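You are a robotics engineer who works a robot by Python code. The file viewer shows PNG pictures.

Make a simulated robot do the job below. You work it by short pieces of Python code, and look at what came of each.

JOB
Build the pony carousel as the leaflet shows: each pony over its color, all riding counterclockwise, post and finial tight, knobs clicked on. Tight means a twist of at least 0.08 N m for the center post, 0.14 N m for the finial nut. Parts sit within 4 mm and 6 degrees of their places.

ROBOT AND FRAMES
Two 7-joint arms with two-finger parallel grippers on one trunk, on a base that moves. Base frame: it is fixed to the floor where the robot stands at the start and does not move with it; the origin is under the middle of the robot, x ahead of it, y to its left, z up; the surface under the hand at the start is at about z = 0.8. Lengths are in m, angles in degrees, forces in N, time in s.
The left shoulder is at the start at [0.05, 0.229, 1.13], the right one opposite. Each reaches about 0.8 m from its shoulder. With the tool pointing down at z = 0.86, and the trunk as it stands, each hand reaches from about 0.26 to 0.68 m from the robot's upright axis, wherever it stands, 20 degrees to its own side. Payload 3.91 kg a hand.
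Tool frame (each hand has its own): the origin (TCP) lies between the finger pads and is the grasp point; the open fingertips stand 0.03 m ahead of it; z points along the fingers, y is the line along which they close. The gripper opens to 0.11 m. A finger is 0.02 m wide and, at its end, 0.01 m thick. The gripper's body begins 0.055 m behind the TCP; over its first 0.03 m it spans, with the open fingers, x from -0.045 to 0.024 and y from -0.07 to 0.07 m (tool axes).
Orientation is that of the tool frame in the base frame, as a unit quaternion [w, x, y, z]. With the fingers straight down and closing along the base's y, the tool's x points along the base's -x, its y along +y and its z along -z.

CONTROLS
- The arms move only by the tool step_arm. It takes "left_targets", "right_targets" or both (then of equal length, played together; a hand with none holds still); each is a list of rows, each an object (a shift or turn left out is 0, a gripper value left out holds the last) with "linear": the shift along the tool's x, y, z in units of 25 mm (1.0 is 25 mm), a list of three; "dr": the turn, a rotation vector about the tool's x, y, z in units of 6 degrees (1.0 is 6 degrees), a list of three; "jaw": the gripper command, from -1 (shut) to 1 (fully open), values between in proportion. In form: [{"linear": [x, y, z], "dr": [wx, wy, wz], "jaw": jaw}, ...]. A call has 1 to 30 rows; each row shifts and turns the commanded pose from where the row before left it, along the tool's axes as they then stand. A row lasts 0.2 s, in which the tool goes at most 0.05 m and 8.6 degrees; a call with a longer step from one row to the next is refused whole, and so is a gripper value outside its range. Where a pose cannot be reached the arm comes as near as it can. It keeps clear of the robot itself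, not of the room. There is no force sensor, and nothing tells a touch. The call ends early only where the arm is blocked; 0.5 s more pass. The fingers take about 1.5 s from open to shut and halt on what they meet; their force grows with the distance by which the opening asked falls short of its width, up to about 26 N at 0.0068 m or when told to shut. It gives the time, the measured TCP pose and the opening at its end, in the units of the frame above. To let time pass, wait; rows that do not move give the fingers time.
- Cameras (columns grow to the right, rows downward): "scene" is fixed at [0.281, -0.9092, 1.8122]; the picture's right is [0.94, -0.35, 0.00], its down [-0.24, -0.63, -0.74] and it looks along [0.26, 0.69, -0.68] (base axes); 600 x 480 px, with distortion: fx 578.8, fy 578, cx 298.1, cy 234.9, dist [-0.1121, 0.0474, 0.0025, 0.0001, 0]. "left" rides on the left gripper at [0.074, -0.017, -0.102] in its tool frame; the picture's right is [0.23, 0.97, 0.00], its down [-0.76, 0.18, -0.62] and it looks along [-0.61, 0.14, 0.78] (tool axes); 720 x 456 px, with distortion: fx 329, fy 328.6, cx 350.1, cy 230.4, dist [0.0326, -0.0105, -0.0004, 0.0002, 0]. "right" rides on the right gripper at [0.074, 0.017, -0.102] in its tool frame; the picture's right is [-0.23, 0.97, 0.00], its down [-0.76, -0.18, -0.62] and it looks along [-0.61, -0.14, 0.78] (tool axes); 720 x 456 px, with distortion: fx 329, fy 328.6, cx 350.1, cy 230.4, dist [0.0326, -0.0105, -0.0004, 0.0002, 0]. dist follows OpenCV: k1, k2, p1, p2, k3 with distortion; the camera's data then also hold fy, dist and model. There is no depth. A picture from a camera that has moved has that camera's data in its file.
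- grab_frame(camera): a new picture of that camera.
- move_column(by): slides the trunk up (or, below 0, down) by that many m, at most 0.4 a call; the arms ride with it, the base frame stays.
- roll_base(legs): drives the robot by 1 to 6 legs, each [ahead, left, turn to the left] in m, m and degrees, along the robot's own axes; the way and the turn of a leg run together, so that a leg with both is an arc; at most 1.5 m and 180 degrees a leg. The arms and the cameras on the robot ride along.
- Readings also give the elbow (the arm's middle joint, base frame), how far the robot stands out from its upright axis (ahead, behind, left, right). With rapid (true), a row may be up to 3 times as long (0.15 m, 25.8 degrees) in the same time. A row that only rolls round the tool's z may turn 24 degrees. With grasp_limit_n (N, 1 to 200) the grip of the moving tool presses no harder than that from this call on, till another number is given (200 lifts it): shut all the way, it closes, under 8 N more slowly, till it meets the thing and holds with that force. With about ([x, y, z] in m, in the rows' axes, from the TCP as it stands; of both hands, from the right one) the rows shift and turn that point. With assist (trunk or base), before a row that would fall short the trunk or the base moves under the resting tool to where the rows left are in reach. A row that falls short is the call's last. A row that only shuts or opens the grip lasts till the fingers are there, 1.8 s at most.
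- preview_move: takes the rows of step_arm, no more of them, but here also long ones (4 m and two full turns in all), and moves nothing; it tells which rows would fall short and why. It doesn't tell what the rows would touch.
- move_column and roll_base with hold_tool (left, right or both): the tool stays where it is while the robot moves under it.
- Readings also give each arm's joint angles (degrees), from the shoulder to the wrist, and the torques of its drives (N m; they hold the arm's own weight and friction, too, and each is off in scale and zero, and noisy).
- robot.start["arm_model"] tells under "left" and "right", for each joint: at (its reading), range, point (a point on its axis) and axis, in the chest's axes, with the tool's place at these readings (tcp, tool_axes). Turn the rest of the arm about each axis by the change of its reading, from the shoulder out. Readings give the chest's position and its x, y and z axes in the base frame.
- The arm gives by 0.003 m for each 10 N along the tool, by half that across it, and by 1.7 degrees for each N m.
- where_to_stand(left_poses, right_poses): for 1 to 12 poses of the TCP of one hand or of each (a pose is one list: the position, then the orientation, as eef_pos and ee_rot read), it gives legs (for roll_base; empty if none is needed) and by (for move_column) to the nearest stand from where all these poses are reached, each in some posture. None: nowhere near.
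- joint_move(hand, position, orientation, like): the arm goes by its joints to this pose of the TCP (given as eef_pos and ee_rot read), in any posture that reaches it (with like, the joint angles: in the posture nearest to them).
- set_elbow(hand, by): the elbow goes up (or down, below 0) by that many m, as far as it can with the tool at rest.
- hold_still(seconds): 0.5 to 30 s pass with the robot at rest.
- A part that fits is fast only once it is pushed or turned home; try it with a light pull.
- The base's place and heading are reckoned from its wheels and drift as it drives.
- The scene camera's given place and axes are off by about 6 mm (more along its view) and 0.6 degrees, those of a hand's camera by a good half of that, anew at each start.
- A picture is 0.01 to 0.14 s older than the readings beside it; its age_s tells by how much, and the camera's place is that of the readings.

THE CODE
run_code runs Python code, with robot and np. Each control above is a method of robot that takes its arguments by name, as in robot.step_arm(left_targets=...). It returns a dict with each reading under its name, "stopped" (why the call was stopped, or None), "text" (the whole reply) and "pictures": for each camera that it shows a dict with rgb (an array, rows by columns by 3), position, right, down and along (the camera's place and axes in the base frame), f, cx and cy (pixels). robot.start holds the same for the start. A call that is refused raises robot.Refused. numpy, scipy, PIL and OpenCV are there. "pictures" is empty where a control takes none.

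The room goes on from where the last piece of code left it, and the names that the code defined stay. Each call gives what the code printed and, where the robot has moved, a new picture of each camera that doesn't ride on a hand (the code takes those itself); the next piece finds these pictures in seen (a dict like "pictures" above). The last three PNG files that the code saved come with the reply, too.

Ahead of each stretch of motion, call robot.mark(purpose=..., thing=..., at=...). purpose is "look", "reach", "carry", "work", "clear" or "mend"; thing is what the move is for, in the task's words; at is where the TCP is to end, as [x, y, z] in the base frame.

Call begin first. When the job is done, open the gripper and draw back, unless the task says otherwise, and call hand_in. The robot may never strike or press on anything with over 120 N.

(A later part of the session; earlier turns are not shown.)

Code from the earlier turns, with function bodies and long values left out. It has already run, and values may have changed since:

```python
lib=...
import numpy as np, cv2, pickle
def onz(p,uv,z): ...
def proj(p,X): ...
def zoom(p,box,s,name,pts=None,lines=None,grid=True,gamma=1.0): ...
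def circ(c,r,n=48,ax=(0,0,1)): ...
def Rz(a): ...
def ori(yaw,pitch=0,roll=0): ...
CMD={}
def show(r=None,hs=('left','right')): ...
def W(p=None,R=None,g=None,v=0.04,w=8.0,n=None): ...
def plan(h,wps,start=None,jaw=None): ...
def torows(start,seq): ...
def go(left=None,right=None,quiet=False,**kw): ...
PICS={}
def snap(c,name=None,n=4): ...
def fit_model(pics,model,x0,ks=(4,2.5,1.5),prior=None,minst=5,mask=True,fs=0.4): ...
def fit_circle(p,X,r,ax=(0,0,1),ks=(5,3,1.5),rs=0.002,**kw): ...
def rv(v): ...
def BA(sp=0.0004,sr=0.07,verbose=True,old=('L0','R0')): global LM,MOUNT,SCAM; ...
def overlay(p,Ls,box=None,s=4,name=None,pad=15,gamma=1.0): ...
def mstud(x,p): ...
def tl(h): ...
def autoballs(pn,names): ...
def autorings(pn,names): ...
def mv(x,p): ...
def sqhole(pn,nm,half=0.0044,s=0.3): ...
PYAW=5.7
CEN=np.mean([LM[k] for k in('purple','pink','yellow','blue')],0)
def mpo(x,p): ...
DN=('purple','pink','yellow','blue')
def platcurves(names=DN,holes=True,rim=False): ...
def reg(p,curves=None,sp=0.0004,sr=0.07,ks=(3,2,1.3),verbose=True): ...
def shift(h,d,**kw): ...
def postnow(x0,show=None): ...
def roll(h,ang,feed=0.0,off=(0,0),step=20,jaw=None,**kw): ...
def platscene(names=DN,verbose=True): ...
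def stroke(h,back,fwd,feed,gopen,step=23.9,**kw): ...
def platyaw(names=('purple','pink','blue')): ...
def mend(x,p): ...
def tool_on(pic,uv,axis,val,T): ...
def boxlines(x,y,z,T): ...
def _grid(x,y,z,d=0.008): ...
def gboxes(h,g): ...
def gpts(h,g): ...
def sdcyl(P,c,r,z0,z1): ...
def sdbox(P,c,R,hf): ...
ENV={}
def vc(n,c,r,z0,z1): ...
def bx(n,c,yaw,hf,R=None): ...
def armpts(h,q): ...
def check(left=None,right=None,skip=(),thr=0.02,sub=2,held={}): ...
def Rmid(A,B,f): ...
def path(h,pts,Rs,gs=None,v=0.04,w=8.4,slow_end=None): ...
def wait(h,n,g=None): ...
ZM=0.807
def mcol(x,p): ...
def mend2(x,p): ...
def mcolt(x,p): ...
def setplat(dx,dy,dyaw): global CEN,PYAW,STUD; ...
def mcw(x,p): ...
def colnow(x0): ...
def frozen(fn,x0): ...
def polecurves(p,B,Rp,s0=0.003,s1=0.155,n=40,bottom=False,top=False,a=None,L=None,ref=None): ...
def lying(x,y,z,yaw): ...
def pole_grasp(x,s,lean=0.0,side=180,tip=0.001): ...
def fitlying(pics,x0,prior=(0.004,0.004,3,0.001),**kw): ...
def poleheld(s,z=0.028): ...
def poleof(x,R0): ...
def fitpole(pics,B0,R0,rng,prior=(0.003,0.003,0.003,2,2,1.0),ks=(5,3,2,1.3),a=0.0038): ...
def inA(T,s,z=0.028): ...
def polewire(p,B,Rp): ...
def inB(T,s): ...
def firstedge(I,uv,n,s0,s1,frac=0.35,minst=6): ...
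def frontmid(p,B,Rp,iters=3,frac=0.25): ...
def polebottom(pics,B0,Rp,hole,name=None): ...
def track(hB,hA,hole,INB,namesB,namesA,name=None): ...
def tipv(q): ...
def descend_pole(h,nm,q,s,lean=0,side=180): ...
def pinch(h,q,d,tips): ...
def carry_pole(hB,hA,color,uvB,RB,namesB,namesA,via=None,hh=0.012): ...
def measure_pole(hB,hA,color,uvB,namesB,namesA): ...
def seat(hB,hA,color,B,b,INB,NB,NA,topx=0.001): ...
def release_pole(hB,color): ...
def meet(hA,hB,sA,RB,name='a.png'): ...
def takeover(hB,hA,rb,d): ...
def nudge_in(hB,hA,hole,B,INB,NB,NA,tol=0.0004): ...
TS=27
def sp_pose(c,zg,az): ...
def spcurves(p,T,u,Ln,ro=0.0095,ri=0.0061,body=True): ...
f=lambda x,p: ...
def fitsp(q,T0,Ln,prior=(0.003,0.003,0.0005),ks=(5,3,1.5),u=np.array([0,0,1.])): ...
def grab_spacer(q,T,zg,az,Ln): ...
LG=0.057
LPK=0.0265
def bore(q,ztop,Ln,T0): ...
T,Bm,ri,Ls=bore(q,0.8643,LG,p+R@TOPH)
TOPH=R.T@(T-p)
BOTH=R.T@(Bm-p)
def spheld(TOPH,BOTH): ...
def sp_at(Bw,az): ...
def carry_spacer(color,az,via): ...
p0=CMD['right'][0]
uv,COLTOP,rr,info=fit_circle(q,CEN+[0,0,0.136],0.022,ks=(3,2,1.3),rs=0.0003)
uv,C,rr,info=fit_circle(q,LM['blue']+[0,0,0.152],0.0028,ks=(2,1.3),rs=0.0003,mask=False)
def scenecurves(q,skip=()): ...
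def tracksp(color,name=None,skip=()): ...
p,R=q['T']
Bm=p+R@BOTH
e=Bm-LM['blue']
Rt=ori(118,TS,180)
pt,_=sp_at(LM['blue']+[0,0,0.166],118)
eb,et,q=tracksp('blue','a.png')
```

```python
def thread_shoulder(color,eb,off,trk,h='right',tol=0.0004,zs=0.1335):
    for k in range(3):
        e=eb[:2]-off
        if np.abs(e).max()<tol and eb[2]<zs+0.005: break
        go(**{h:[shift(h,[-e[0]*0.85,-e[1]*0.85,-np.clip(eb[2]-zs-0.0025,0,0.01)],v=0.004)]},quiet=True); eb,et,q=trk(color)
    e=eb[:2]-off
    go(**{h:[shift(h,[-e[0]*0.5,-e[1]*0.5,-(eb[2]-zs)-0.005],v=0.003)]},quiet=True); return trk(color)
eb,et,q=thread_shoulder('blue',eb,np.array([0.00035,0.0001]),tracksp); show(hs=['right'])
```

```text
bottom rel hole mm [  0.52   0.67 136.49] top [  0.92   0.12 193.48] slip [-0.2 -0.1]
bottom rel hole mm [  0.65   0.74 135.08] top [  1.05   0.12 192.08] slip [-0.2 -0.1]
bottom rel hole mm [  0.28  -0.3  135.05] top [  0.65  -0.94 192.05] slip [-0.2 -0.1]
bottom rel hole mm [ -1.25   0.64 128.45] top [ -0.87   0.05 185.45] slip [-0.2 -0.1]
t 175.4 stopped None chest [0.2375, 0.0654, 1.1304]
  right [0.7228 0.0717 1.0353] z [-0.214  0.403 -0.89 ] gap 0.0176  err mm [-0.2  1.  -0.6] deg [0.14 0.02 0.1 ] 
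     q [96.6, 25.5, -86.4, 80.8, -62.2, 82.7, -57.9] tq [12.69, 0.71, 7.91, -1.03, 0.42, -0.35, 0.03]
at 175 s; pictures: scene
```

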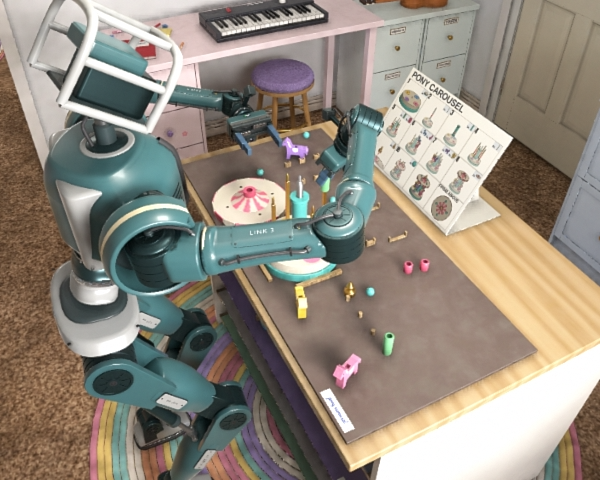

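```python
def slide(color,eb,et,q,zend,trk,h='right',stage=0.045,Ln=LG,name='a.png'):
    hole=LM[color]
    while eb[2]>zend+0.003:
        n=np.ceil((eb[2]-zend)/stage); dz=(eb[2]-zend)/n; m=(eb+et)[:2]/2; p,R=CMD[h]
        Q=rv(np.cross((et-eb)/np.linalg.norm(et-eb),[0,0,1])*0.7); c=p+R@((TOPH+BOTH)/2); p1=c+Q@(p-c)-np.r_[m*0.8,0]
        go(**{h:[W(p1-[0,0,dz*0.25],Q@R,v=0.012),W(p1-[0,0,dz],v=0.012)]},quiet=True); z0=eb[2]
        eb,et,q=trk(color,name if n==1 else None)
        if z0-eb[2]<dz-0.005: print('held up'); break
    return eb,et,q
pe,Re=sp_at(LM['blue'],118); check(right=[W(pe,Re,v=0.01)],skip=('platform','base'))
eb,et,q=slide('blue',eb,et,q,0.003,tracksp); show(hs=['right'])
```

```text
right rows 13 ik err 0.0001 q end [ 85.  26. -92.  82. -70.  71. -63.] min margin [ 74.  49.  55.  61.  94.  33. 109.]
  close: {'r:pole_blue': (0.0019, 12, 'cam'), 'r:column': (0.0136, 10, 'rail')}
bottom rel hole mm [-0.27 -1.19 87.38] top [ -0.14  -1.08 144.38] slip [-0.2 -0.2]
bottom rel hole mm [-0.22 -1.04 44.87] top [ -0.09  -0.92 101.87] slip [-0.1 -0.1]
bottom rel hole mm [0.95 0.74 4.38] top [ 1.02  0.74 61.38] slip [-0.2 -0.2]
t 179.1 stopped None chest [0.2375, 0.0654, 1.1304]
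  right [0.7254 0.072  0.9119] z [-0.212  0.392 -0.895] gap 0.0176  err mm [ 1.4 -0.2  1.9] deg [-0.23  0.29  0.2 ] 
     q [84.9, 25.4, -91.3, 81.3, -70.8, 72.4, -62.1] tq [13.07, -0.08, 7.89, -0.26, 0.47, -0.19, 0.05]
at 179 s; pictures: scene, a.png
```

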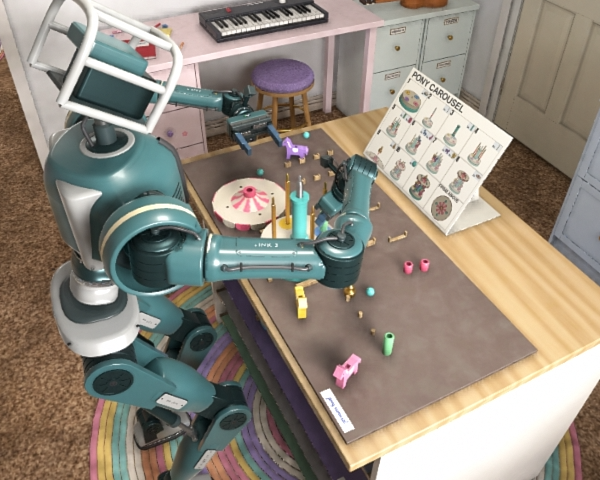

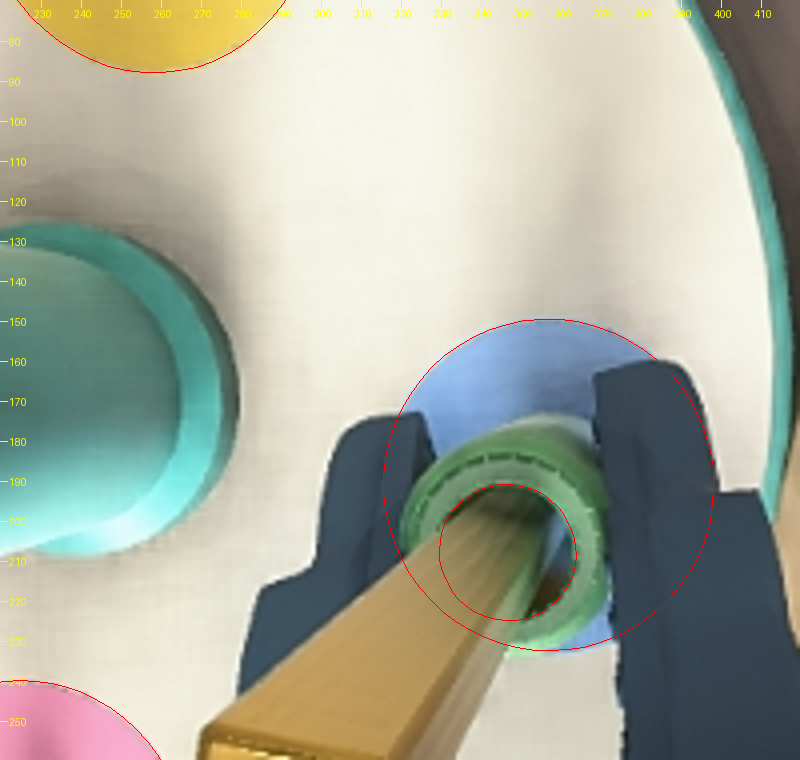

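```python
def let_go_spacer(color,Ln):
    robot.mark(purpose='clear',thing='spacer on the %s pole'%color,at=(CMD['right'][0]-CMD['right'][1][:,2]*0.06).tolist())
    go(right=[W(g=0.036)],quiet=True); vc('sp_'+color,LM[color],0.0101,0.85,0.854+Ln); tl('right')
let_go_spacer('blue',LG)
pg,Rg=sp_pose(LM['g2'],ZM+0.038,45); p0,R0_=CMD['right']; back=-Rz(118)[:,0]
rw=path('right',[p0+back*0.04+[0,0,0.025],(0.75,-0.10,0.955),(0.71,-0.25,0.94),pg-Rg[:,2]*0.055],[(1,R0_),(0.95,Rg)],[(0.3,0.04)])
assert check(right=rw,lim=0.002)
robot.mark(purpose='reach',thing='green spacer',at=pg.tolist())
go(right=rw)
q=snap('right','R22'); uv,T,ri,info=fit_circle(q,np.r_[LM['g2'][:2],0.8643],0.0064,ks=(6,3,1.5)); print(T,ri,info)
la=snap('left'); zoom(la,(250,80,450,260),4,'b.png')
assert info['inl']>0.8 and np.linalg.norm(T[:2]-LM['g2'][:2])<0.004
def grab_spacer(q,T,zg,az,Ln):
    global TOPH,BOTH
    CMD['right']=q['T']; pg,Rg=sp_pose(T,zg,az)
    go(right=[W(pg-Rg[:,2]*0.02,Rg,g=0.036,v=0.02),W(pg,Rg,v=0.01)],quiet=True)
    q=snap('right'); uv,x,ri,info=fit_circle(q,T,0.0064,ks=(5,3,1.5)); p,R=q['T']; d=R.T@(np.array([x[0],x[1],zg])-p); print('top',x,round(ri,4),info,'grip point in tool',d)
    assert abs(d[1])<0.005 and abs(d[0])<0.005 and info['inl']>0.6
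    CMD['right']=q['T']; go(right=[W(p+R@np.array([d[0]*0.6,d[1]*0.8,0]),R,g=0.026)],quiet=True); r=go(right=[W(g=0.0)],quiet=True); print('gap',r['right_finger_gap'])
    q=snap('right'); p,R=q['T']; T,Bm,ri,Ls=bore(q,T[2],Ln,x); TOPH=R.T@(T-p); BOTH=R.T@(Bm-p); print('held',TOPH,BOTH); CMD['right']=q['T']
    overlay(q,Ls,box=(300,150,400,250),s=5,name='a.png')
grab_spacer(q,T,ZM+0.038,45,LG)
```

```text
right rows 11 ik err 0.0000 q end [ 86.  88. -95. 108. -82.  56. -25.] min margin [ 80.  51.  52.  35.  82.  39. 107.]
  close: {'r:sp_blue': (0.0061, 0, 'f-t'), 'r:pole_blue': (0.0105, 0, 'f-t'), 'r:column': (0.019, 0, 'f-t')}
t 183.3 stopped None chest [0.2375, 0.0654, 1.1307]
  right [ 0.6996 -0.3023  0.9127] z [ 0.318  0.329 -0.889] gap 0.0397  err mm [ 3.1 -0.2  2.7] deg [0.33 0.06 0.44] 
     q [83.8, 87.9, -92.9, 107.1, -81.0, 56.4, -26.1] tq [5.81, 1.94, 8.07, -0.76, 0.31, -0.31, -0.01]
[ 0.7199 -0.2781  0.8643] 0.006232644811232815 {'n': 61, 'mad': 0.0600716438640037, 'inl': 1.0}
top [ 0.7215 -0.2775  0.8643] 0.0063 {'n': 52, 'mad': 0.19626133691189163, 'inl': 1.0} grip point in tool [ 0.0027 -0.0029  0.016 ]
gap 0.0178
ri 0.0064 0.23 bottom offset mm [-0.71  0.47] {'n': 21, 'mad': 0.3017961943944203, 'inl': 0.8571428571428571}
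held [ 0.01   -0.0001 -0.0011] [-0.016  -0.0012  0.0496]
at 186 s; pictures: scene, b.png, a.png
```

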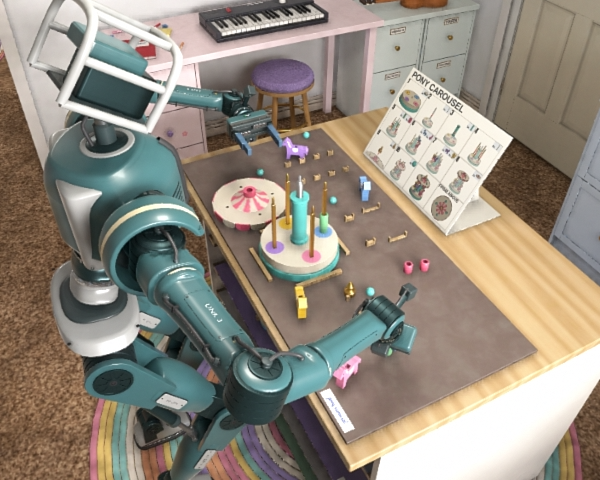

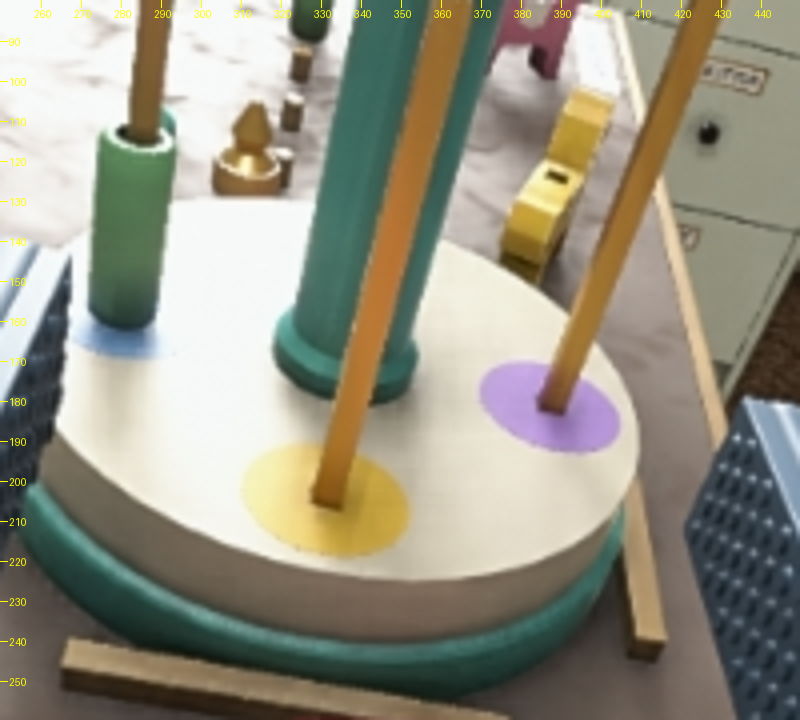

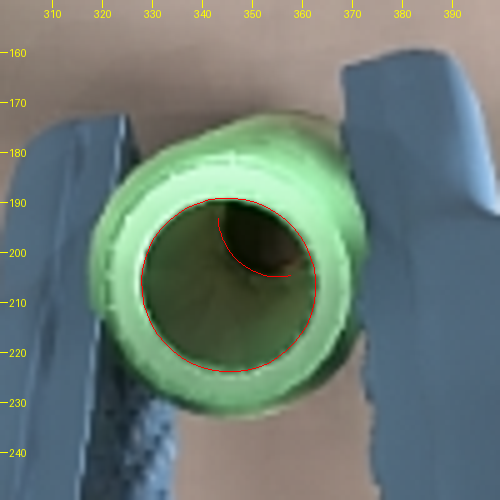

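```python
def rebore(q,Ln):
    global TOPH,BOTH
    p,R=q['T']; T0=p+R@TOPH; T,Bm,ri,Ls=bore(q,T0[2],Ln,T0); TOPH=R.T@(T-p); BOTH=R.T@(Bm-p); print('held',TOPH,BOTH); return Ls
def tipoff(q,color):
    uv,C,rr,info=fit_circle(q,LM[color]+[0,0,0.152],0.003,ks=(2.5,1.3),rs=0.0002,mask=False); print(color,'tip',((C-LM[color])*1e3).round(2),round(rr,4),info); return (C-LM[color])[:2]
del ENV['g2']; BOTH[1]=0; p0=CMD['right'][0]
q=carry_spacer('purple',25,[p0+[0,0,0.06],np.array([0.64,-0.17,1.02]),np.array([0.575,-0.02,1.078])])
reg(q,scenecurves(q,('purple',)),sp=0.0007,sr=0.1); Ls=rebore(q,LG); off=tipoff(q,'purple')
overlay(q,Ls+scenecurves(q,('purple',))+[circ(LM['purple']+np.r_[off,0.152],0.003)],box=(240,20,460,260),s=4,name='a.png')
```

```text
right rows 14 ik err 0.0000 q end [110.  28. -81. 134. -91.  89.  87.] min margin [60. 51. 54.  3. 73. 26. 85.]
  close: {'r:pole_purple': (0.0123, 13, 'held'), 'r:chest': (0.0166, 13, 'wrist2')}
t 189.7 stopped None chest [0.2381, 0.0639, 1.1298]
  right [0.5563 0.052  1.0723] z [ 0.41   0.193 -0.892] gap 0.0178  err mm [-5.3 -1.4 -1.2] deg [0.02 0.1  0.08] 
     q [113.9, 28.6, -83.7, 135.0, -89.6, 86.0, 87.8] tq [7.57, 1.12, 6.78, -3.01, -0.49, -0.09, -0.01]
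reg right [-0.19 -0.66  0.2 ] [-0.06  0.1  -0.07] 301 0.17 0.81
ri 0.0064 0.22 bottom offset mm [-0.48 -0.01] {'n': 20, 'mad': 0.2562651229268995, 'inl': 0.8}
held [ 0.0102  0.0001 -0.001 ] [-0.0159 -0.      0.0497]
purple tip [ -0.18  -0.47 152.  ] 0.0031 {'n': 61, 'mad': 0.21900377973029822, 'inl': 0.7868852459016393}
at 190 s; pictures: scene, a.png
```

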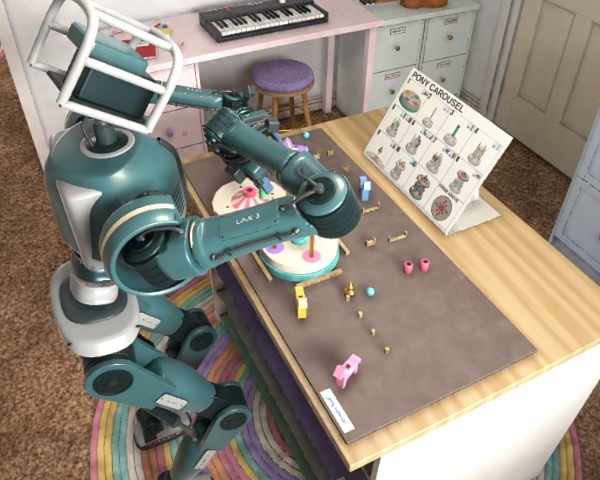

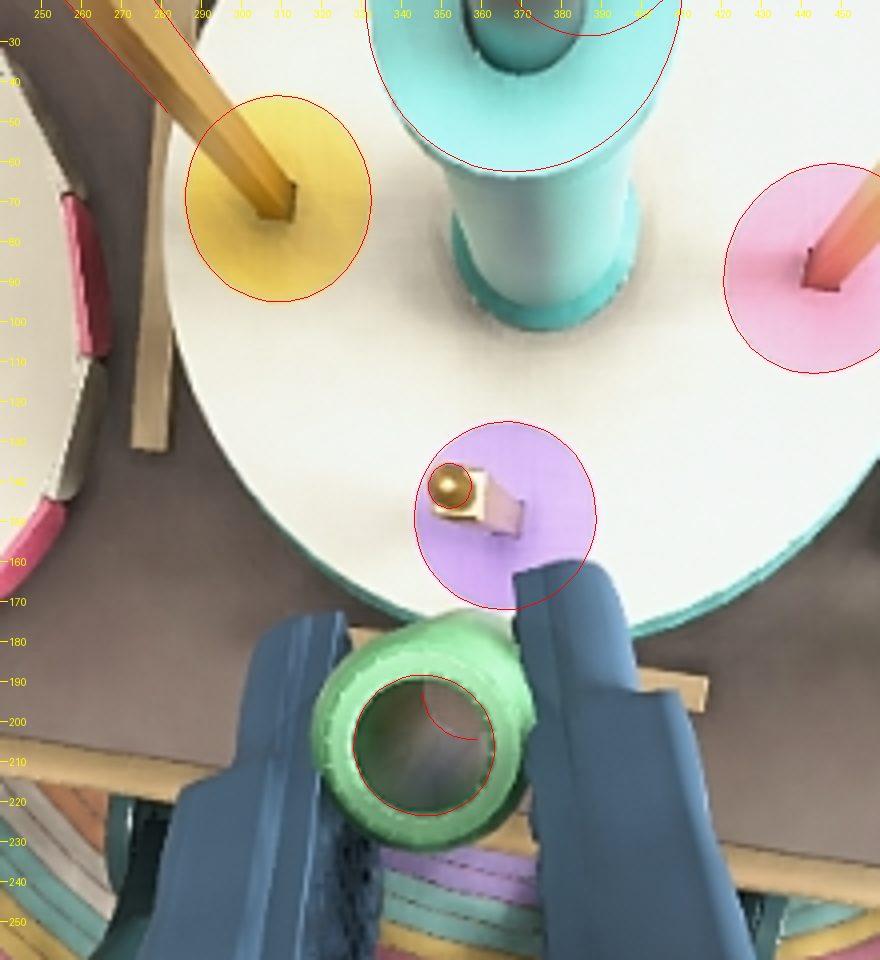

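```python
def put_spacer(color,az,q,off,Ln,zend=0.003):
    CMD['right']=q['T']; pt,Rt=sp_at(LM[color]+np.r_[off,0.166],az)
    pe,Re=sp_at(LM[color]+[0,0,zend],az); w=[W(pt,Rt),W(pe,Re,v=0.01)]
    check(right=w,skip=('platform','base')); assert 'every row' in robot.preview_move(right_targets=torows(CMD['right'],plan('right',w)))['text']
    go(right=[W(pt,Rt,v=0.012),W(pt-[0,0,0.027],v=0.013)],quiet=True)
    eb,et,q=tracksp(color)
    eb,et,q=thread_shoulder(color,eb,off,tracksp,tol=0.0005)
    if eb[2]>0.1305: print('did not pass the shoulder'); show(hs=['right']); return eb,et,q
    eb,et,q=slide(color,eb,et,q,zend,tracksp); show(hs=['right']); return eb,et,q
eb,et,q=put_spacer('purple',25,q,off,LG)
```

```text
right rows 18 ik err 0.0002 q end [  95.   24. -106.  134. -124.   78.   95.] min margin [57. 47. 41.  9. 40. 30. 77.]
  close: {'r:pole_purple': (0.0021, 17, 'cam'), 'r:post': (0.0058, 16, 'cam')}
bottom rel hole mm [  1.49   0.03 140.53] top [  1.51   0.1  197.53] slip [-0.1  0.1]
bottom rel hole mm [  0.55   0.2  136.74] top [  0.61   0.27 193.74] slip [-0.1  0.1]
bottom rel hole mm [  0.14  -0.67 135.49] top [  0.27  -0.58 192.49] slip [-0.1  0.1]
bottom rel hole mm [  0.29  -0.71 126.8 ] top [  0.34  -0.62 183.8 ] slip [-0.1  0.1]
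bottom rel hole mm [-0.29 -0.23 85.53] top [ -0.32  -0.26 142.53] slip [-0.  0.]
bottom rel hole mm [ 0.11  0.83 45.2 ] top [  0.09   0.8  102.2 ] slip [-0.4  0.1]
bottom rel hole mm [ 0.45 -0.09  2.16] top [ 0.48 -0.04 59.16] slip [-0.1  0. ]
t 197.3 stopped None chest [0.2369, 0.0649, 1.1277]
  right [0.5815 0.063  0.9065] z [ 0.415  0.193 -0.889] gap 0.0178  err mm [ 2.5  1.6 -0.9] deg [-0.05 -0.28  0.17] 
     q [95.1, 24.3, -106.4, 133.8, -124.6, 77.7, 95.1] tq [8.75, 0.6, 6.7, -0.2, -0.39, -0.06, -0.02]
at 197 s; pictures: scene, a.png
```

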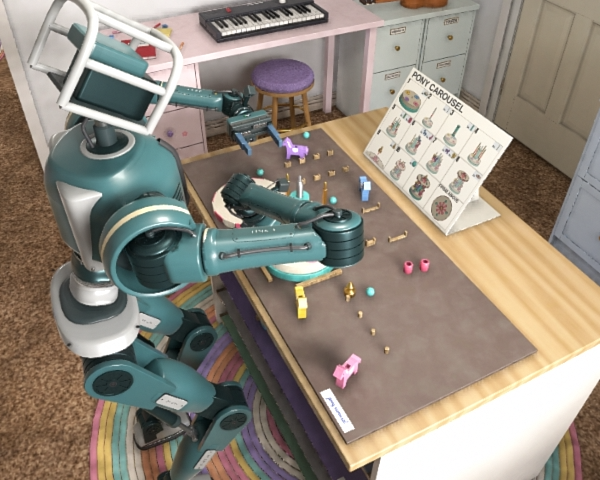

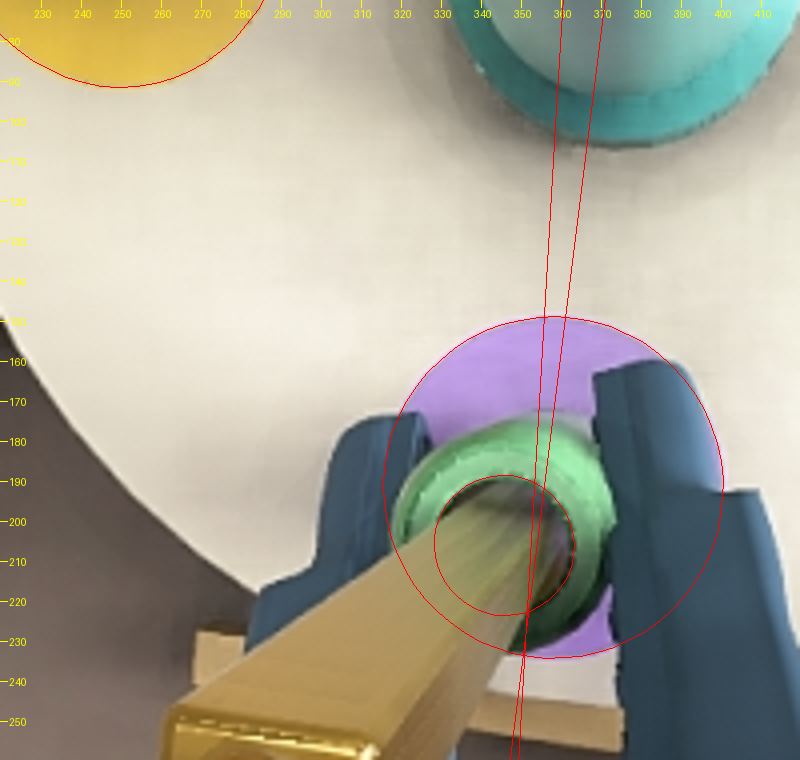

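```python
la=snap('left'); zoom(la,(340,0,500,100),6,'b.png')
let_go_spacer('purple',LG)
ZP=0.8336; pg,Rg=sp_pose(LM['p1'],ZM+0.018,10); p0,R0_=CMD['right']; back=-Rz(25)[:,0]
rw=path('right',[p0+back*0.03+[0,-0.01,0.03],(0.57,-0.06,0.96),(0.70,-0.11,0.95),pg-Rg[:,2]*0.055],[(2,R0_),(0.95,Rg)],[(0.3,0.04)])
print(check(right=rw,lim=0.002)); print(robot.preview_move(right_targets=torows(CMD['right'],rw+[(pg,Rg,0)]))['text'])
```

```text
right rows 12 ik err 0.0259 q end [ 113.   28. -139.   88.  -92.   37.   57.] min margin [28. 49.  1.  1. 43. 34. 75.]
  close: {'r:sp_purple': (0.0065, 0, 'f-t'), 'r:chest': (0.0078, 1, 'wrist2'), 'r:pole_purple': (0.0109, 0, 'f-t'), 'r:post': (0.0195, 0, 'cam')}
False
right hand would fall short: row 2, 3, 4, 5 (row 2: joint 4 at its end (1 is at the shoulder); short by 0.01 m and 0.0 degrees; another posture of the arm reaches the last pose; with assist the robot looks for a place from which the rows are in reach)
at 198 s; pictures: scene, b.png
```

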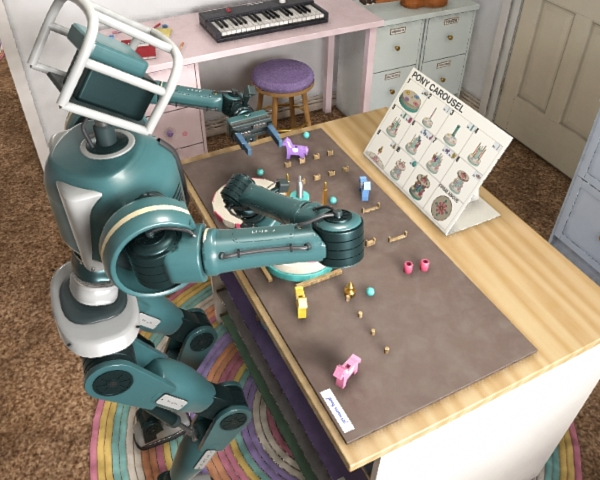

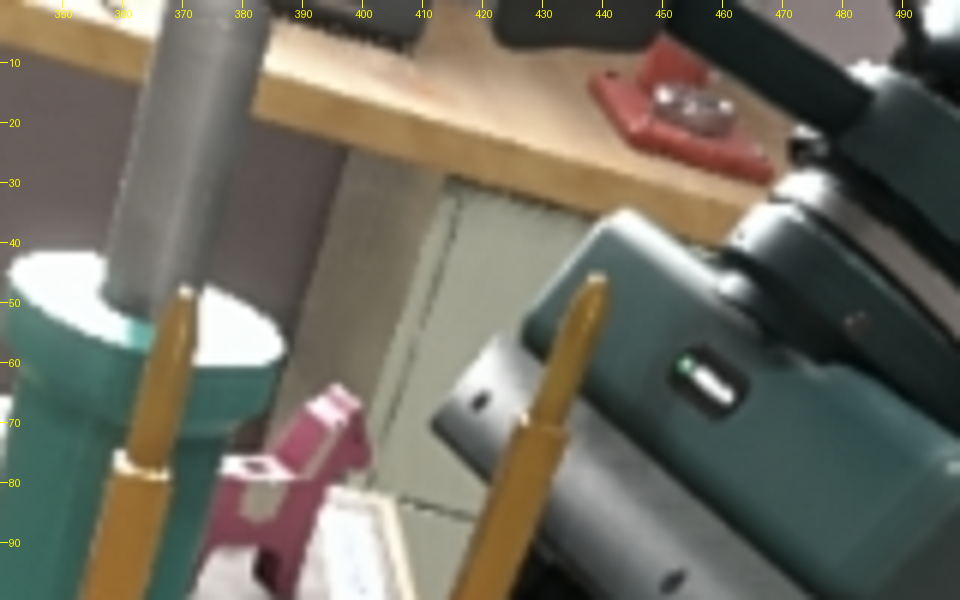

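```python
pg,Rg=sp_pose(LM['p1'],ZM+0.018,20)
rw=path('right',[p0+back*0.018+[0,0,0.05],(0.575,0.03,1.04),(0.65,-0.04,1.06),(0.78,-0.09,0.97),pg-Rg[:,2]*0.055],[(1,R0_),(3,ori(25,15,180)),(0.95,Rg)],[(0.3,0.04)])
ok=check(right=rw,lim=0.002); t=robot.preview_move(right_targets=torows(CMD['right'],rw+[(pg,Rg,0)]))['text']; print(ok,t)
if ok and 'every row' in t:
    robot.mark(purpose='reach',thing='pink spacer',at=pg.tolist())
    go(right=rw)
    q=snap('right','R23'); uv,T,ri,info=fit_circle(q,np.r_[LM['p1'][:2],ZP],0.0064,ks=(6,3,1.5)); print(T,ri,info)
    overlay(q,[circ(T,ri)],box=(200,0,520,300),s=2,name='b.png')
```

```text
right rows 14 ik err 0.0000 q end [  87.   42.  -98.   88. -107.   57.   36.] min margin [59. 48. 45.  6. 46. 28. 77.]
  close: {'r:pole_purple': (0.0013, 3, 'f-t'), 'r:sp_purple': (0.0066, 0, 'f+t'), 'r:post': (0.014, 0, 'cam')}
False every row is in reach
at 198 s; pictures: scene
```

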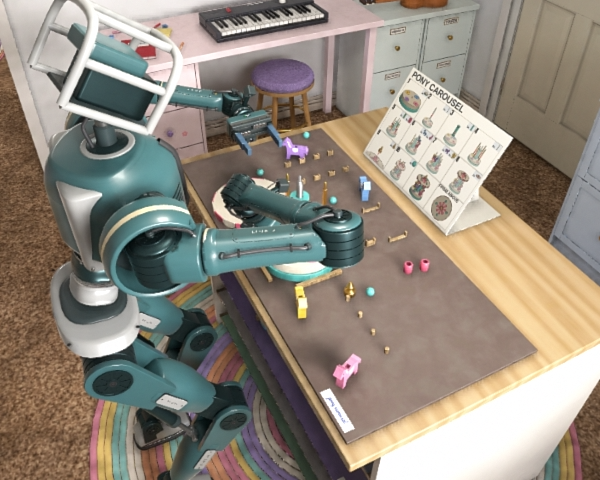

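```python
rw=path('right',[p0+back*0.015+[0,0,0.05],p0+back*0.015+[0,0,0.14],(0.62,-0.01,1.075),(0.77,-0.085,0.99),pg-Rg[:,2]*0.055],[(2,R0_),(4,ori(25,20,180)),(0.95,Rg)],[(0.3,0.04)])
ok=check(right=rw,lim=0.005); t=robot.preview_move(right_targets=torows(CMD['right'],rw+[(pg,Rg,0)]))['text']; print(ok,t)
if ok and 'every row' in t:
    robot.mark(purpose='reach',thing='pink spacer',at=pg.tolist())
    go(right=rw)
    q=snap('right','R23'); uv,T,ri,info=fit_circle(q,np.r_[LM['p1'][:2],ZP],0.0064,ks=(6,3,1.5)); print(T,ri,info)
    assert info['inl']>0.8 and np.linalg.norm(T[:2]-LM['p1'][:2])<0.004
    grab_spacer(q,T,ZM+0.0185,20,LPK)
```

```text
right rows 14 ik err 0.0000 q end [  87.   42.  -97.   88. -108.   57.   36.] min margin [58. 49. 46.  7. 47. 30. 77.]
  close: {'r:sp_purple': (0.0075, 0, 'f+t'), 'r:pole_purple': (0.0107, 3, 'f-t'), 'r:post': (0.0142, 0, 'cam')}
True every row is in reach
t 201.5 stopped None chest [0.2368, 0.065, 1.1274]
  right [ 0.8461 -0.097   0.8871] z [ 0.424  0.159 -0.892] gap 0.0398  err mm [-0.8 -4.2 -2.9] deg [0.09 0.1  0.29] 
     q [86.6, 43.0, -97.9, 87.8, -107.4, 56.7, 35.2] tq [12.29, 1.27, 7.81, -0.24, -0.24, -0.5, 0.05]
[ 0.879  -0.0809  0.8336] 0.006265601281011433 {'n': 61, 'mad': 0.07246565470755019, 'inl': 1.0}
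top [ 0.8785 -0.0805  0.8336] 0.0064 {'n': 61, 'mad': 0.1330014254694448, 'inl': 1.0} grip point in tool [-0.0026  0.0012  0.0185]
gap 0.0174
ri 0.0058 0.67 bottom offset mm [0.91 0.9 ] {'n': 27, 'mad': 0.5996312568789356, 'inl': 0.5185185185185185}
held [0.0028 0.0011 0.0125] [-0.0083  0.0005  0.0365]
at 204 s; pictures: scene, a.png
```

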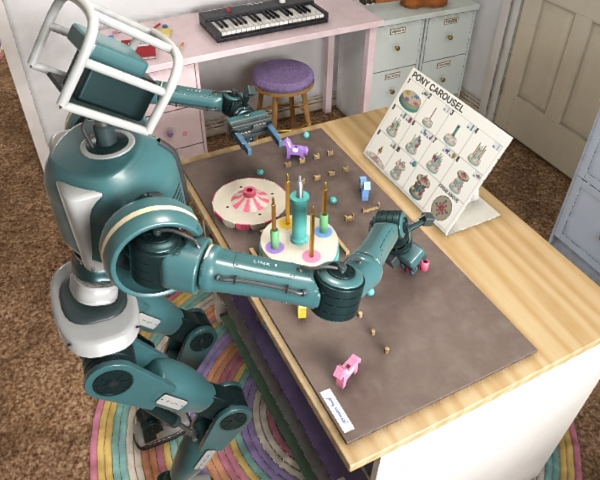

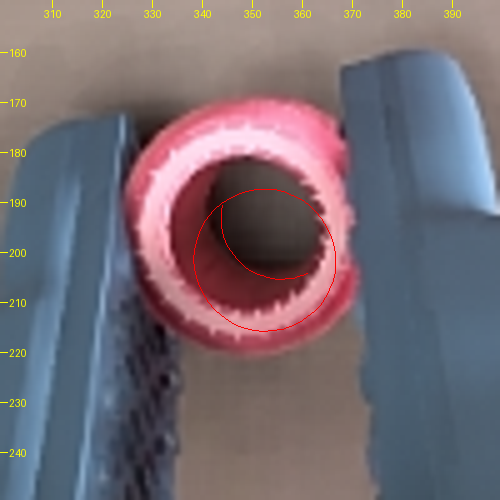

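```python
q=snap('right'); p,R=q['T']; T,Bm,ri,Ls=bore(q,ZP,LPK,onz(q,(349,196.3),ZP)); TOPH=R.T@(T-p); BOTH=R.T@(Bm-p); print(TOPH,BOTH); CMD['right']=q['T']
overlay(q,Ls,box=(315,160,385,230),s=5,name='a.png')
del ENV['p1']; p0=CMD['right'][0]
for az in (-12,-20):
    pt,Rt=sp_at([*(LM['yellow']-Rz(az)[:,0]*0.022)[:2],1.022],az); pe,Re=sp_at(LM['yellow']+[0,0,0.008],az)
    rw=path('right',[p0+[0,0,0.06],np.array([0.78,0.0,1.05]),np.array([0.69,0.10,1.10]),pt],[(1,CMD['right'][1]),(0.9,Rt)],v=0.035)
    rw2=rw+plan('right',[W(sp_at(LM['yellow']+[0,0,0.166],az)[0]),W(pe,Re,v=0.02)],start=rw[-1][:2])
    check(right=rw2,held={'right':spheld(TOPH,BOTH)},skip=('mat','platform','base','pole_yellow'))
    print(robot.preview_move(right_targets=torows(CMD['right'],rw2))['text'])
```

```text
ri 0.0065 0.17 bottom offset mm [-0.01  0.17] {'n': 28, 'mad': 0.1202314614087026, 'inl': 1.0}
[0.005  0.0002 0.0136] [-0.0071 -0.0001  0.0372]
right rows 24 ik err 0.0000 q end [  95.    1. -106.  104. -112.   87.  122.] min margin [58. 24. 41. 39. 52. 15. 50.]
  close: {'r:column': (0.0103, 23, 'rail'), 'r:post': (0.0106, 23, 'cam'), 'r:p2': (0.0113, 0, 'f+t'), 'r:pole_purple': (0.0197, 23, 'rail'), 'r:pole_purple/arm': (0.0337, 23, 'arm23')}
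every row is in reach
right rows 24 ik err 0.0000 q end [  95.   -1. -105.  100. -110.   90.  128.] min margin [58. 22. 42. 42. 54. 12. 44.]
  close: {'r:post': (0.0072, 22, 'cam'), 'r:p2': (0.0113, 0, 'f+t'), 'r:column': (0.0146, 23, 'cam'), 'r:pole_purple/arm': (0.0357, 23, 'arm23'), 'r:post/arm': (0.0387, 23, 'arm22')}
every row is in reach
at 204 s; pictures: scene, a.png
```

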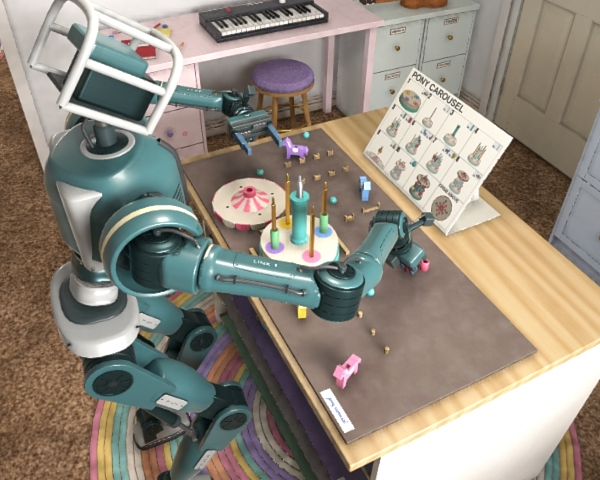

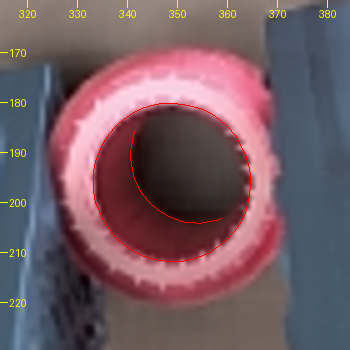

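```python
q=carry_spacer('yellow',-14,[p0+[0,0,0.06],np.array([0.78,0.0,1.05]),np.array([0.69,0.10,1.10])])
reg(q,scenecurves(q,('yellow',)),sp=0.0007,sr=0.1); Ls=rebore(q,LPK); off=tipoff(q,'yellow')
overlay(q,Ls+[circ(LM['yellow']+np.r_[off,0.152],0.003)],box=(280,80,460,240),s=3,name='b.png')
if np.abs(off).max()<0.0015 and abs(BOTH[1])<0.0008: eb,et,q=put_spacer('yellow',-14,q,off,LPK,zend=0.008)
```

```text
right rows 15 ik err 0.0000 q end [110.   2. -89. 103. -94. 100. 118.] min margin [58. 25. 50. 41. 57. 14. 54.]
  close: {'r:pole_yellow': (0.0122, 14, 'held')}
t 207.4 stopped None chest [0.2388, 0.0652, 1.128]
  right [0.6154 0.1483 1.0565] z [ 0.437 -0.11  -0.893] gap 0.0174  err mm [-1.8  2.7 -1.8] deg [-0.05  0.22  0.05] 
     q [113.4, 1.4, -92.0, 103.1, -91.0, 96.7, 118.3] tq [9.13, 2.31, 6.68, -2.92, -0.27, 0.15, -0.04]
reg right [-1.16 -1.6   0.7 ] [ 0.02  0.08 -0.1 ] 369 0.21 0.76
ri 0.0065 0.16 bottom offset mm [-0.35  0.09] {'n': 28, 'mad': 0.15717906401616116, 'inl': 0.8214285714285714}
held [0.0052 0.0002 0.0137] [-0.0071  0.0002  0.0372]
yellow tip [  0.02  -0.16 152.  ] 0.0033 {'n': 61, 'mad': 0.29625567128136854, 'inl': 0.7540983606557377}
right rows 17 ik err 0.0002 q end [  99.   -0. -108.  103. -109.   85.  125.] min margin [57. 23. 39. 40. 55. 19. 47.]
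  close: {'r:pole_yellow': (-0.0022, 16, 'cam'), 'r:post': (0.0101, 15, 'cam'), 'r:column': (0.0123, 13, 'rail'), 'r:pole_purple/arm': (0.0388, 16, 'arm23')}
bottom rel hole mm [  0.91  -3.   140.12] top [  1.27  -3.12 166.62] slip [ 0.1 -0. ]
bottom rel hole mm [  0.11  -0.82 135.46] top [  0.46  -0.96 161.96] slip [0.  0.4]
bottom rel hole mm [  0.13  -0.47 135.88] top [  0.49  -0.6  162.38] slip [0.  0.3]
bottom rel hole mm [  0.38  -0.73 128.68] top [  0.77  -0.85 155.18] slip [0.1 0. ]
bottom rel hole mm [-1.82  1.06 89.7 ] top [ -1.64   1.06 116.2 ] slip [ 0.3 -0.1]
bottom rel hole mm [ 0.35  0.2  48.44] top [ 0.22  0.02 74.94] slip [-0.   0.1]
bottom rel hole mm [-0.17  0.25  7.52] top [-0.26  0.34 34.03] slip [0.3 0. ]
t 214.6 stopped None chest [0.2387, 0.0653, 1.128]
  right [0.6386 0.1422 0.8969] z [ 0.453 -0.116 -0.884] gap 0.0174  err mm [ 0.5 -1.2  0.7] deg [ 0.01 -0.14  0.11] 
     q [97.9, -0.6, -108.5, 102.8, -110.0, 85.6, 124.8] tq [10.11, 1.42, 6.9, -0.96, -0.27, 0.15, -0.03]
at 215 s; pictures: scene, b.png, a.png
```

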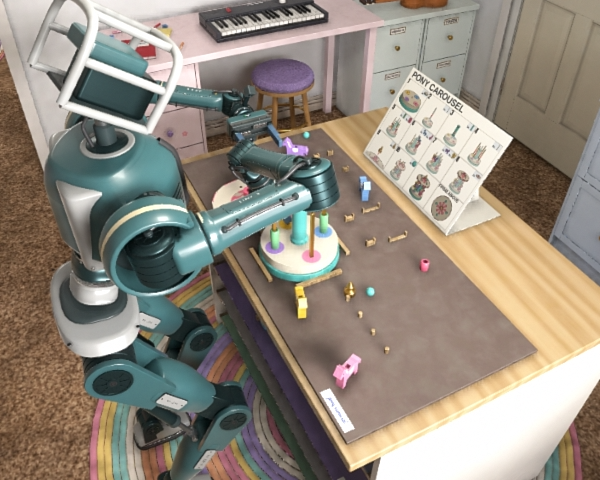

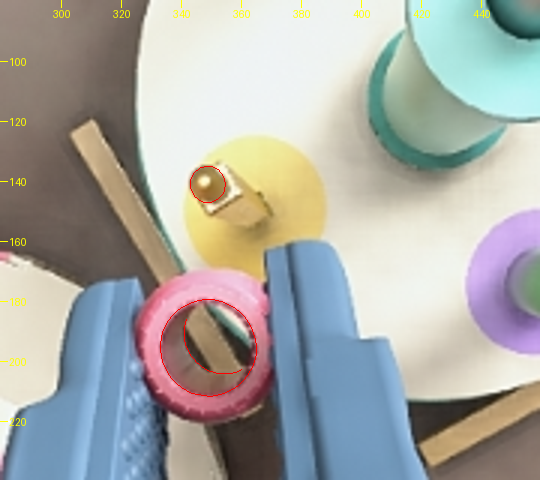

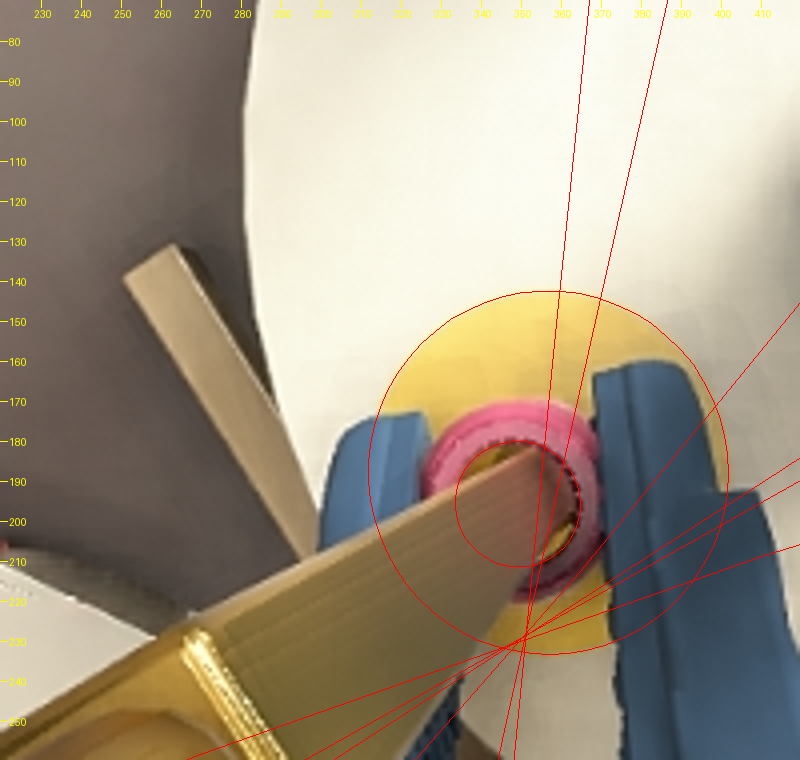

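```python
lib=lib.replace("x=c[:,0]/c[:,2]; y=c[:,1]/c[:,2]; k1,k2,p1,p2,k3=p['dist']; r2=x*x+y*y","zc=np.maximum(c[:,2],1e-3); x=c[:,0]/zc; y=c[:,1]/zc; k1,k2,p1,p2,k3=p['dist']; r2=np.minimum(x*x+y*y,2.2); p1=p1*(r2<2.2); p2=p2*(r2<2.2)"); open('lib.py','w').write(lib); exec(lib)
let_go_spacer('yellow',LPK)
p0,R0_=CMD['right']; back=-Rz(-14)[:,0]; pg,Rg=sp_pose(LM['p2'],ZM+0.0185,20)
rw=path('right',[p0+back*0.012+[0,0,0.05],p0+back*0.012+[0,0,0.155],(0.70,0.09,1.10),(0.81,-0.03,1.03),pg-Rg[:,2]*0.055],[(2,R0_),(0.95,Rg)],[(0.4,0.04)])
ok=check(right=rw,lim=0.002); t=robot.preview_move(right_targets=torows(CMD['right'],rw+[(pg,Rg,0)]))['text']; print(ok,t)
def grab_spacer(q,T,zg,az,Ln):
    global TOPH,BOTH
    CMD['right']=q['T']; pg,Rg=sp_pose(T,zg,az)
    go(right=[W(pg-Rg[:,2]*0.02,Rg,g=0.036,v=0.02),W(pg,Rg,v=0.01)],quiet=True)
    q=snap('right'); uv,x,ri,info=fit_circle(q,T,0.0064,ks=(5,3,1.5)); p,R=q['T']; d=R.T@(np.array([x[0],x[1],zg])-p); print('top',x,round(ri,4),info,'grip point in tool',d)
    assert abs(d[1])<0.005 and abs(d[0])<0.005 and info['inl']>0.6
    CMD['right']=q['T']; go(right=[W(p+R@np.array([d[0]*0.6,d[1]*0.8,0]),R,g=0.026)],quiet=True); r=go(right=[W(g=0.0)],quiet=True); print('gap',r['right_finger_gap'])
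    q=snap('right'); p,R=q['T']; x=x-R[:,1]*((x-p)@R[:,1]); x=fit_circle(q,x,0.0064,ks=(7,4,2),rs=0.0002,mask=False)[1]
    T,Bm,ri,Ls=bore(q,T[2],Ln,x); TOPH=R.T@(T-p); BOTH=R.T@(Bm-p); print('held',TOPH,BOTH); CMD['right']=q['T']
    overlay(q,Ls,box=(310,160,390,240),s=4,name='a.png')
if ok and 'every row' in t:
    robot.mark(purpose='reach',thing='pink spacer',at=pg.tolist())
    go(right=rw)
    q=snap('right','R24'); uv,T,ri,info=fit_circle(q,np.r_[LM['p2'][:2],ZP],0.0064,ks=(6,3,1.5)); print(T,ri,info)
    assert info['inl']>0.8 and np.linalg.norm(T[:2]-LM['p2'][:2])<0.004
    grab_spacer(q,T,ZM+0.0185,20,LPK)
```

```text
right rows 16 ik err 0.0000 q end [  87.   38.  -98.   75. -102.   55.   27.] min margin [56. 23. 43. 39. 58. 18. 47.]
  close: {'r:pole_yellow': (0.01, 0, 'cam'), 'r:sp_yellow': (0.01, 0, 'f+t'), 'r:post': (0.0123, 0, 'cam'), 'r:column': (0.0154, 0, 'f+t')}
True every row is in reach
t 218.9 stopped None chest [0.2377, 0.0648, 1.1327]
  right [ 0.8877 -0.1     0.8914] z [ 0.425  0.154 -0.892] gap 0.0403  err mm [-0.8 -0.4  0.9] deg [-0.11  0.09  0.11] 
     q [86.1, 37.5, -97.1, 75.1, -102.4, 55.5, 26.7] tq [14.0, 1.21, 7.23, -0.75, -0.15, -0.32, 0.07]
[ 0.9196 -0.0872  0.8336] 0.006292625902248616 {'n': 61, 'mad': 0.11193689404287376, 'inl': 1.0}
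top [ 0.9197 -0.0873  0.8336] 0.0065 {'n': 61, 'mad': 0.1488421734010666, 'inl': 0.9672131147540983} grip point in tool [ 0.0001 -0.0006  0.0188]
gap 0.0174
ri 0.0066 0.17 bottom offset mm [0.43 0.02] {'n': 27, 'mad': 0.12578643250226668, 'inl': 1.0}
held [ 0.0016 -0.0001  0.0101] [-0.01    0.      0.0339]
at 221 s; pictures: scene, a.png
```

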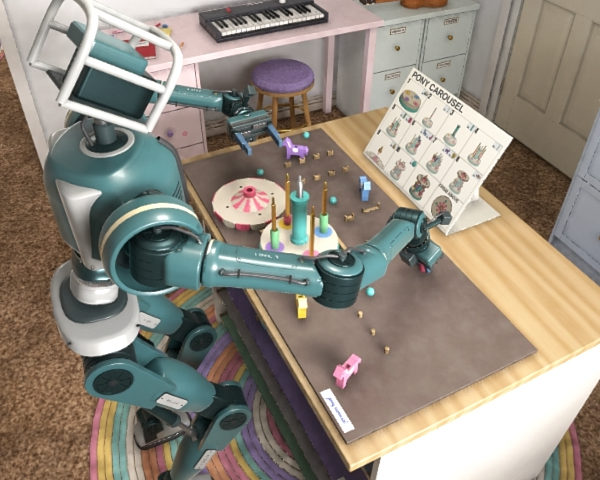

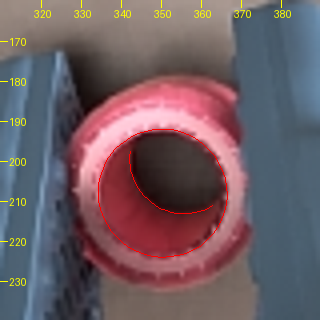

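```python
del ENV['p2']; p0=CMD['right'][0]
q=carry_spacer('pink',50,[p0+[-0.005,0,0.06],np.array([0.80,-0.07,1.0]),np.array([0.69,-0.04,1.06])])
reg(q,scenecurves(q,('pink',)),sp=0.0007,sr=0.1); Ls=rebore(q,LPK); off=tipoff(q,'pink')
overlay(q,Ls+[circ(LM['pink']+np.r_[off,0.152],0.003)],box=(280,80,460,240),s=3,name='b.png')
if np.abs(off).max()<0.0015 and abs(BOTH[1])<0.0008: eb,et,q=put_spacer('pink',50,q,off,LPK,zend=0.01)
```

```text
right rows 12 ik err 0.0000 q end [105.  51. -86. 127. -88.  73.  33.] min margin [ 65.  55.  51.  17.  63.  42. 139.]
  close: {'r:pole_pink': (0.0124, 11, 'held')}
t 224.3 stopped None chest [0.2385, 0.0649, 1.1291]
  right [ 0.6394 -0.0181  1.0559] z [ 0.296  0.347 -0.89 ] gap 0.0173  err mm [-2.9 -2.9 -0.9] deg [ 0.04 -0.14 -0.26] 
     q [107.4, 51.6, -88.4, 127.7, -86.5, 72.4, 33.0] tq [7.49, -0.74, 7.06, -2.29, -0.05, -0.51, 0.05]
reg right [-0.16 -0.39  0.73] [-0.04  0.03  0.07] 359 0.29 0.72
ri 0.0065 0.25 bottom offset mm [0.49 0.35] {'n': 27, 'mad': 0.13091262153947095, 'inl': 0.9259259259259259}
held [ 0.0015 -0.0002  0.0101] [-0.01  -0.     0.034]
pink tip [  0.11  -0.47 152.  ] 0.0032 {'n': 61, 'mad': 0.3940514841977253, 'inl': 0.6885245901639344}
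right rows 17 ik err 0.0002 q end [  89.   47. -102.  125. -115.   58.   40.] min margin [ 63.  70.  45.  17.  49.  43. 132.]
  close: {'r:pole_pink': (-0.0004, 16, 'cam'), 'r:column': (0.0182, 16, 'f-t')}
bottom rel hole mm [  0.56  -1.88 137.58] top [  0.12  -2.24 164.08] slip [0. 0.]
bottom rel hole mm [ -0.04  -0.36 135.88] top [ -0.49  -0.69 162.38] slip [ 0.1 -0. ]
bottom rel hole mm [ -0.25  -0.22 127.75] top [ -0.68  -0.56 154.25] slip [-0.  0.]
bottom rel hole mm [ 0.72  0.76 90.2 ] top [  0.58   0.52 116.71] slip [ 0.2 -0.1]
bottom rel hole mm [-0.29  0.22 48.63] top [-0.38  0.23 75.14] slip [0.4 0.3]
bottom rel hole mm [ 0.02  0.1  10.45] top [-0.05  0.02 36.96] slip [0.1 0.3]
t 230.9 stopped None chest [0.2382, 0.0657, 1.1297]
  right [0.6578 0.002  0.8988] z [ 0.276  0.339 -0.9  ] gap 0.0173  err mm [ 1.1 -0.2 -2.4] deg [ 0.15 -0.11  0.34] 
     q [89.0, 46.5, -101.0, 124.3, -112.9, 59.3, 37.9] tq [9.15, 0.88, 7.21, 0.5, 0.02, -0.31, 0.01]
at 231 s; pictures: scene, b.png, a.png
```

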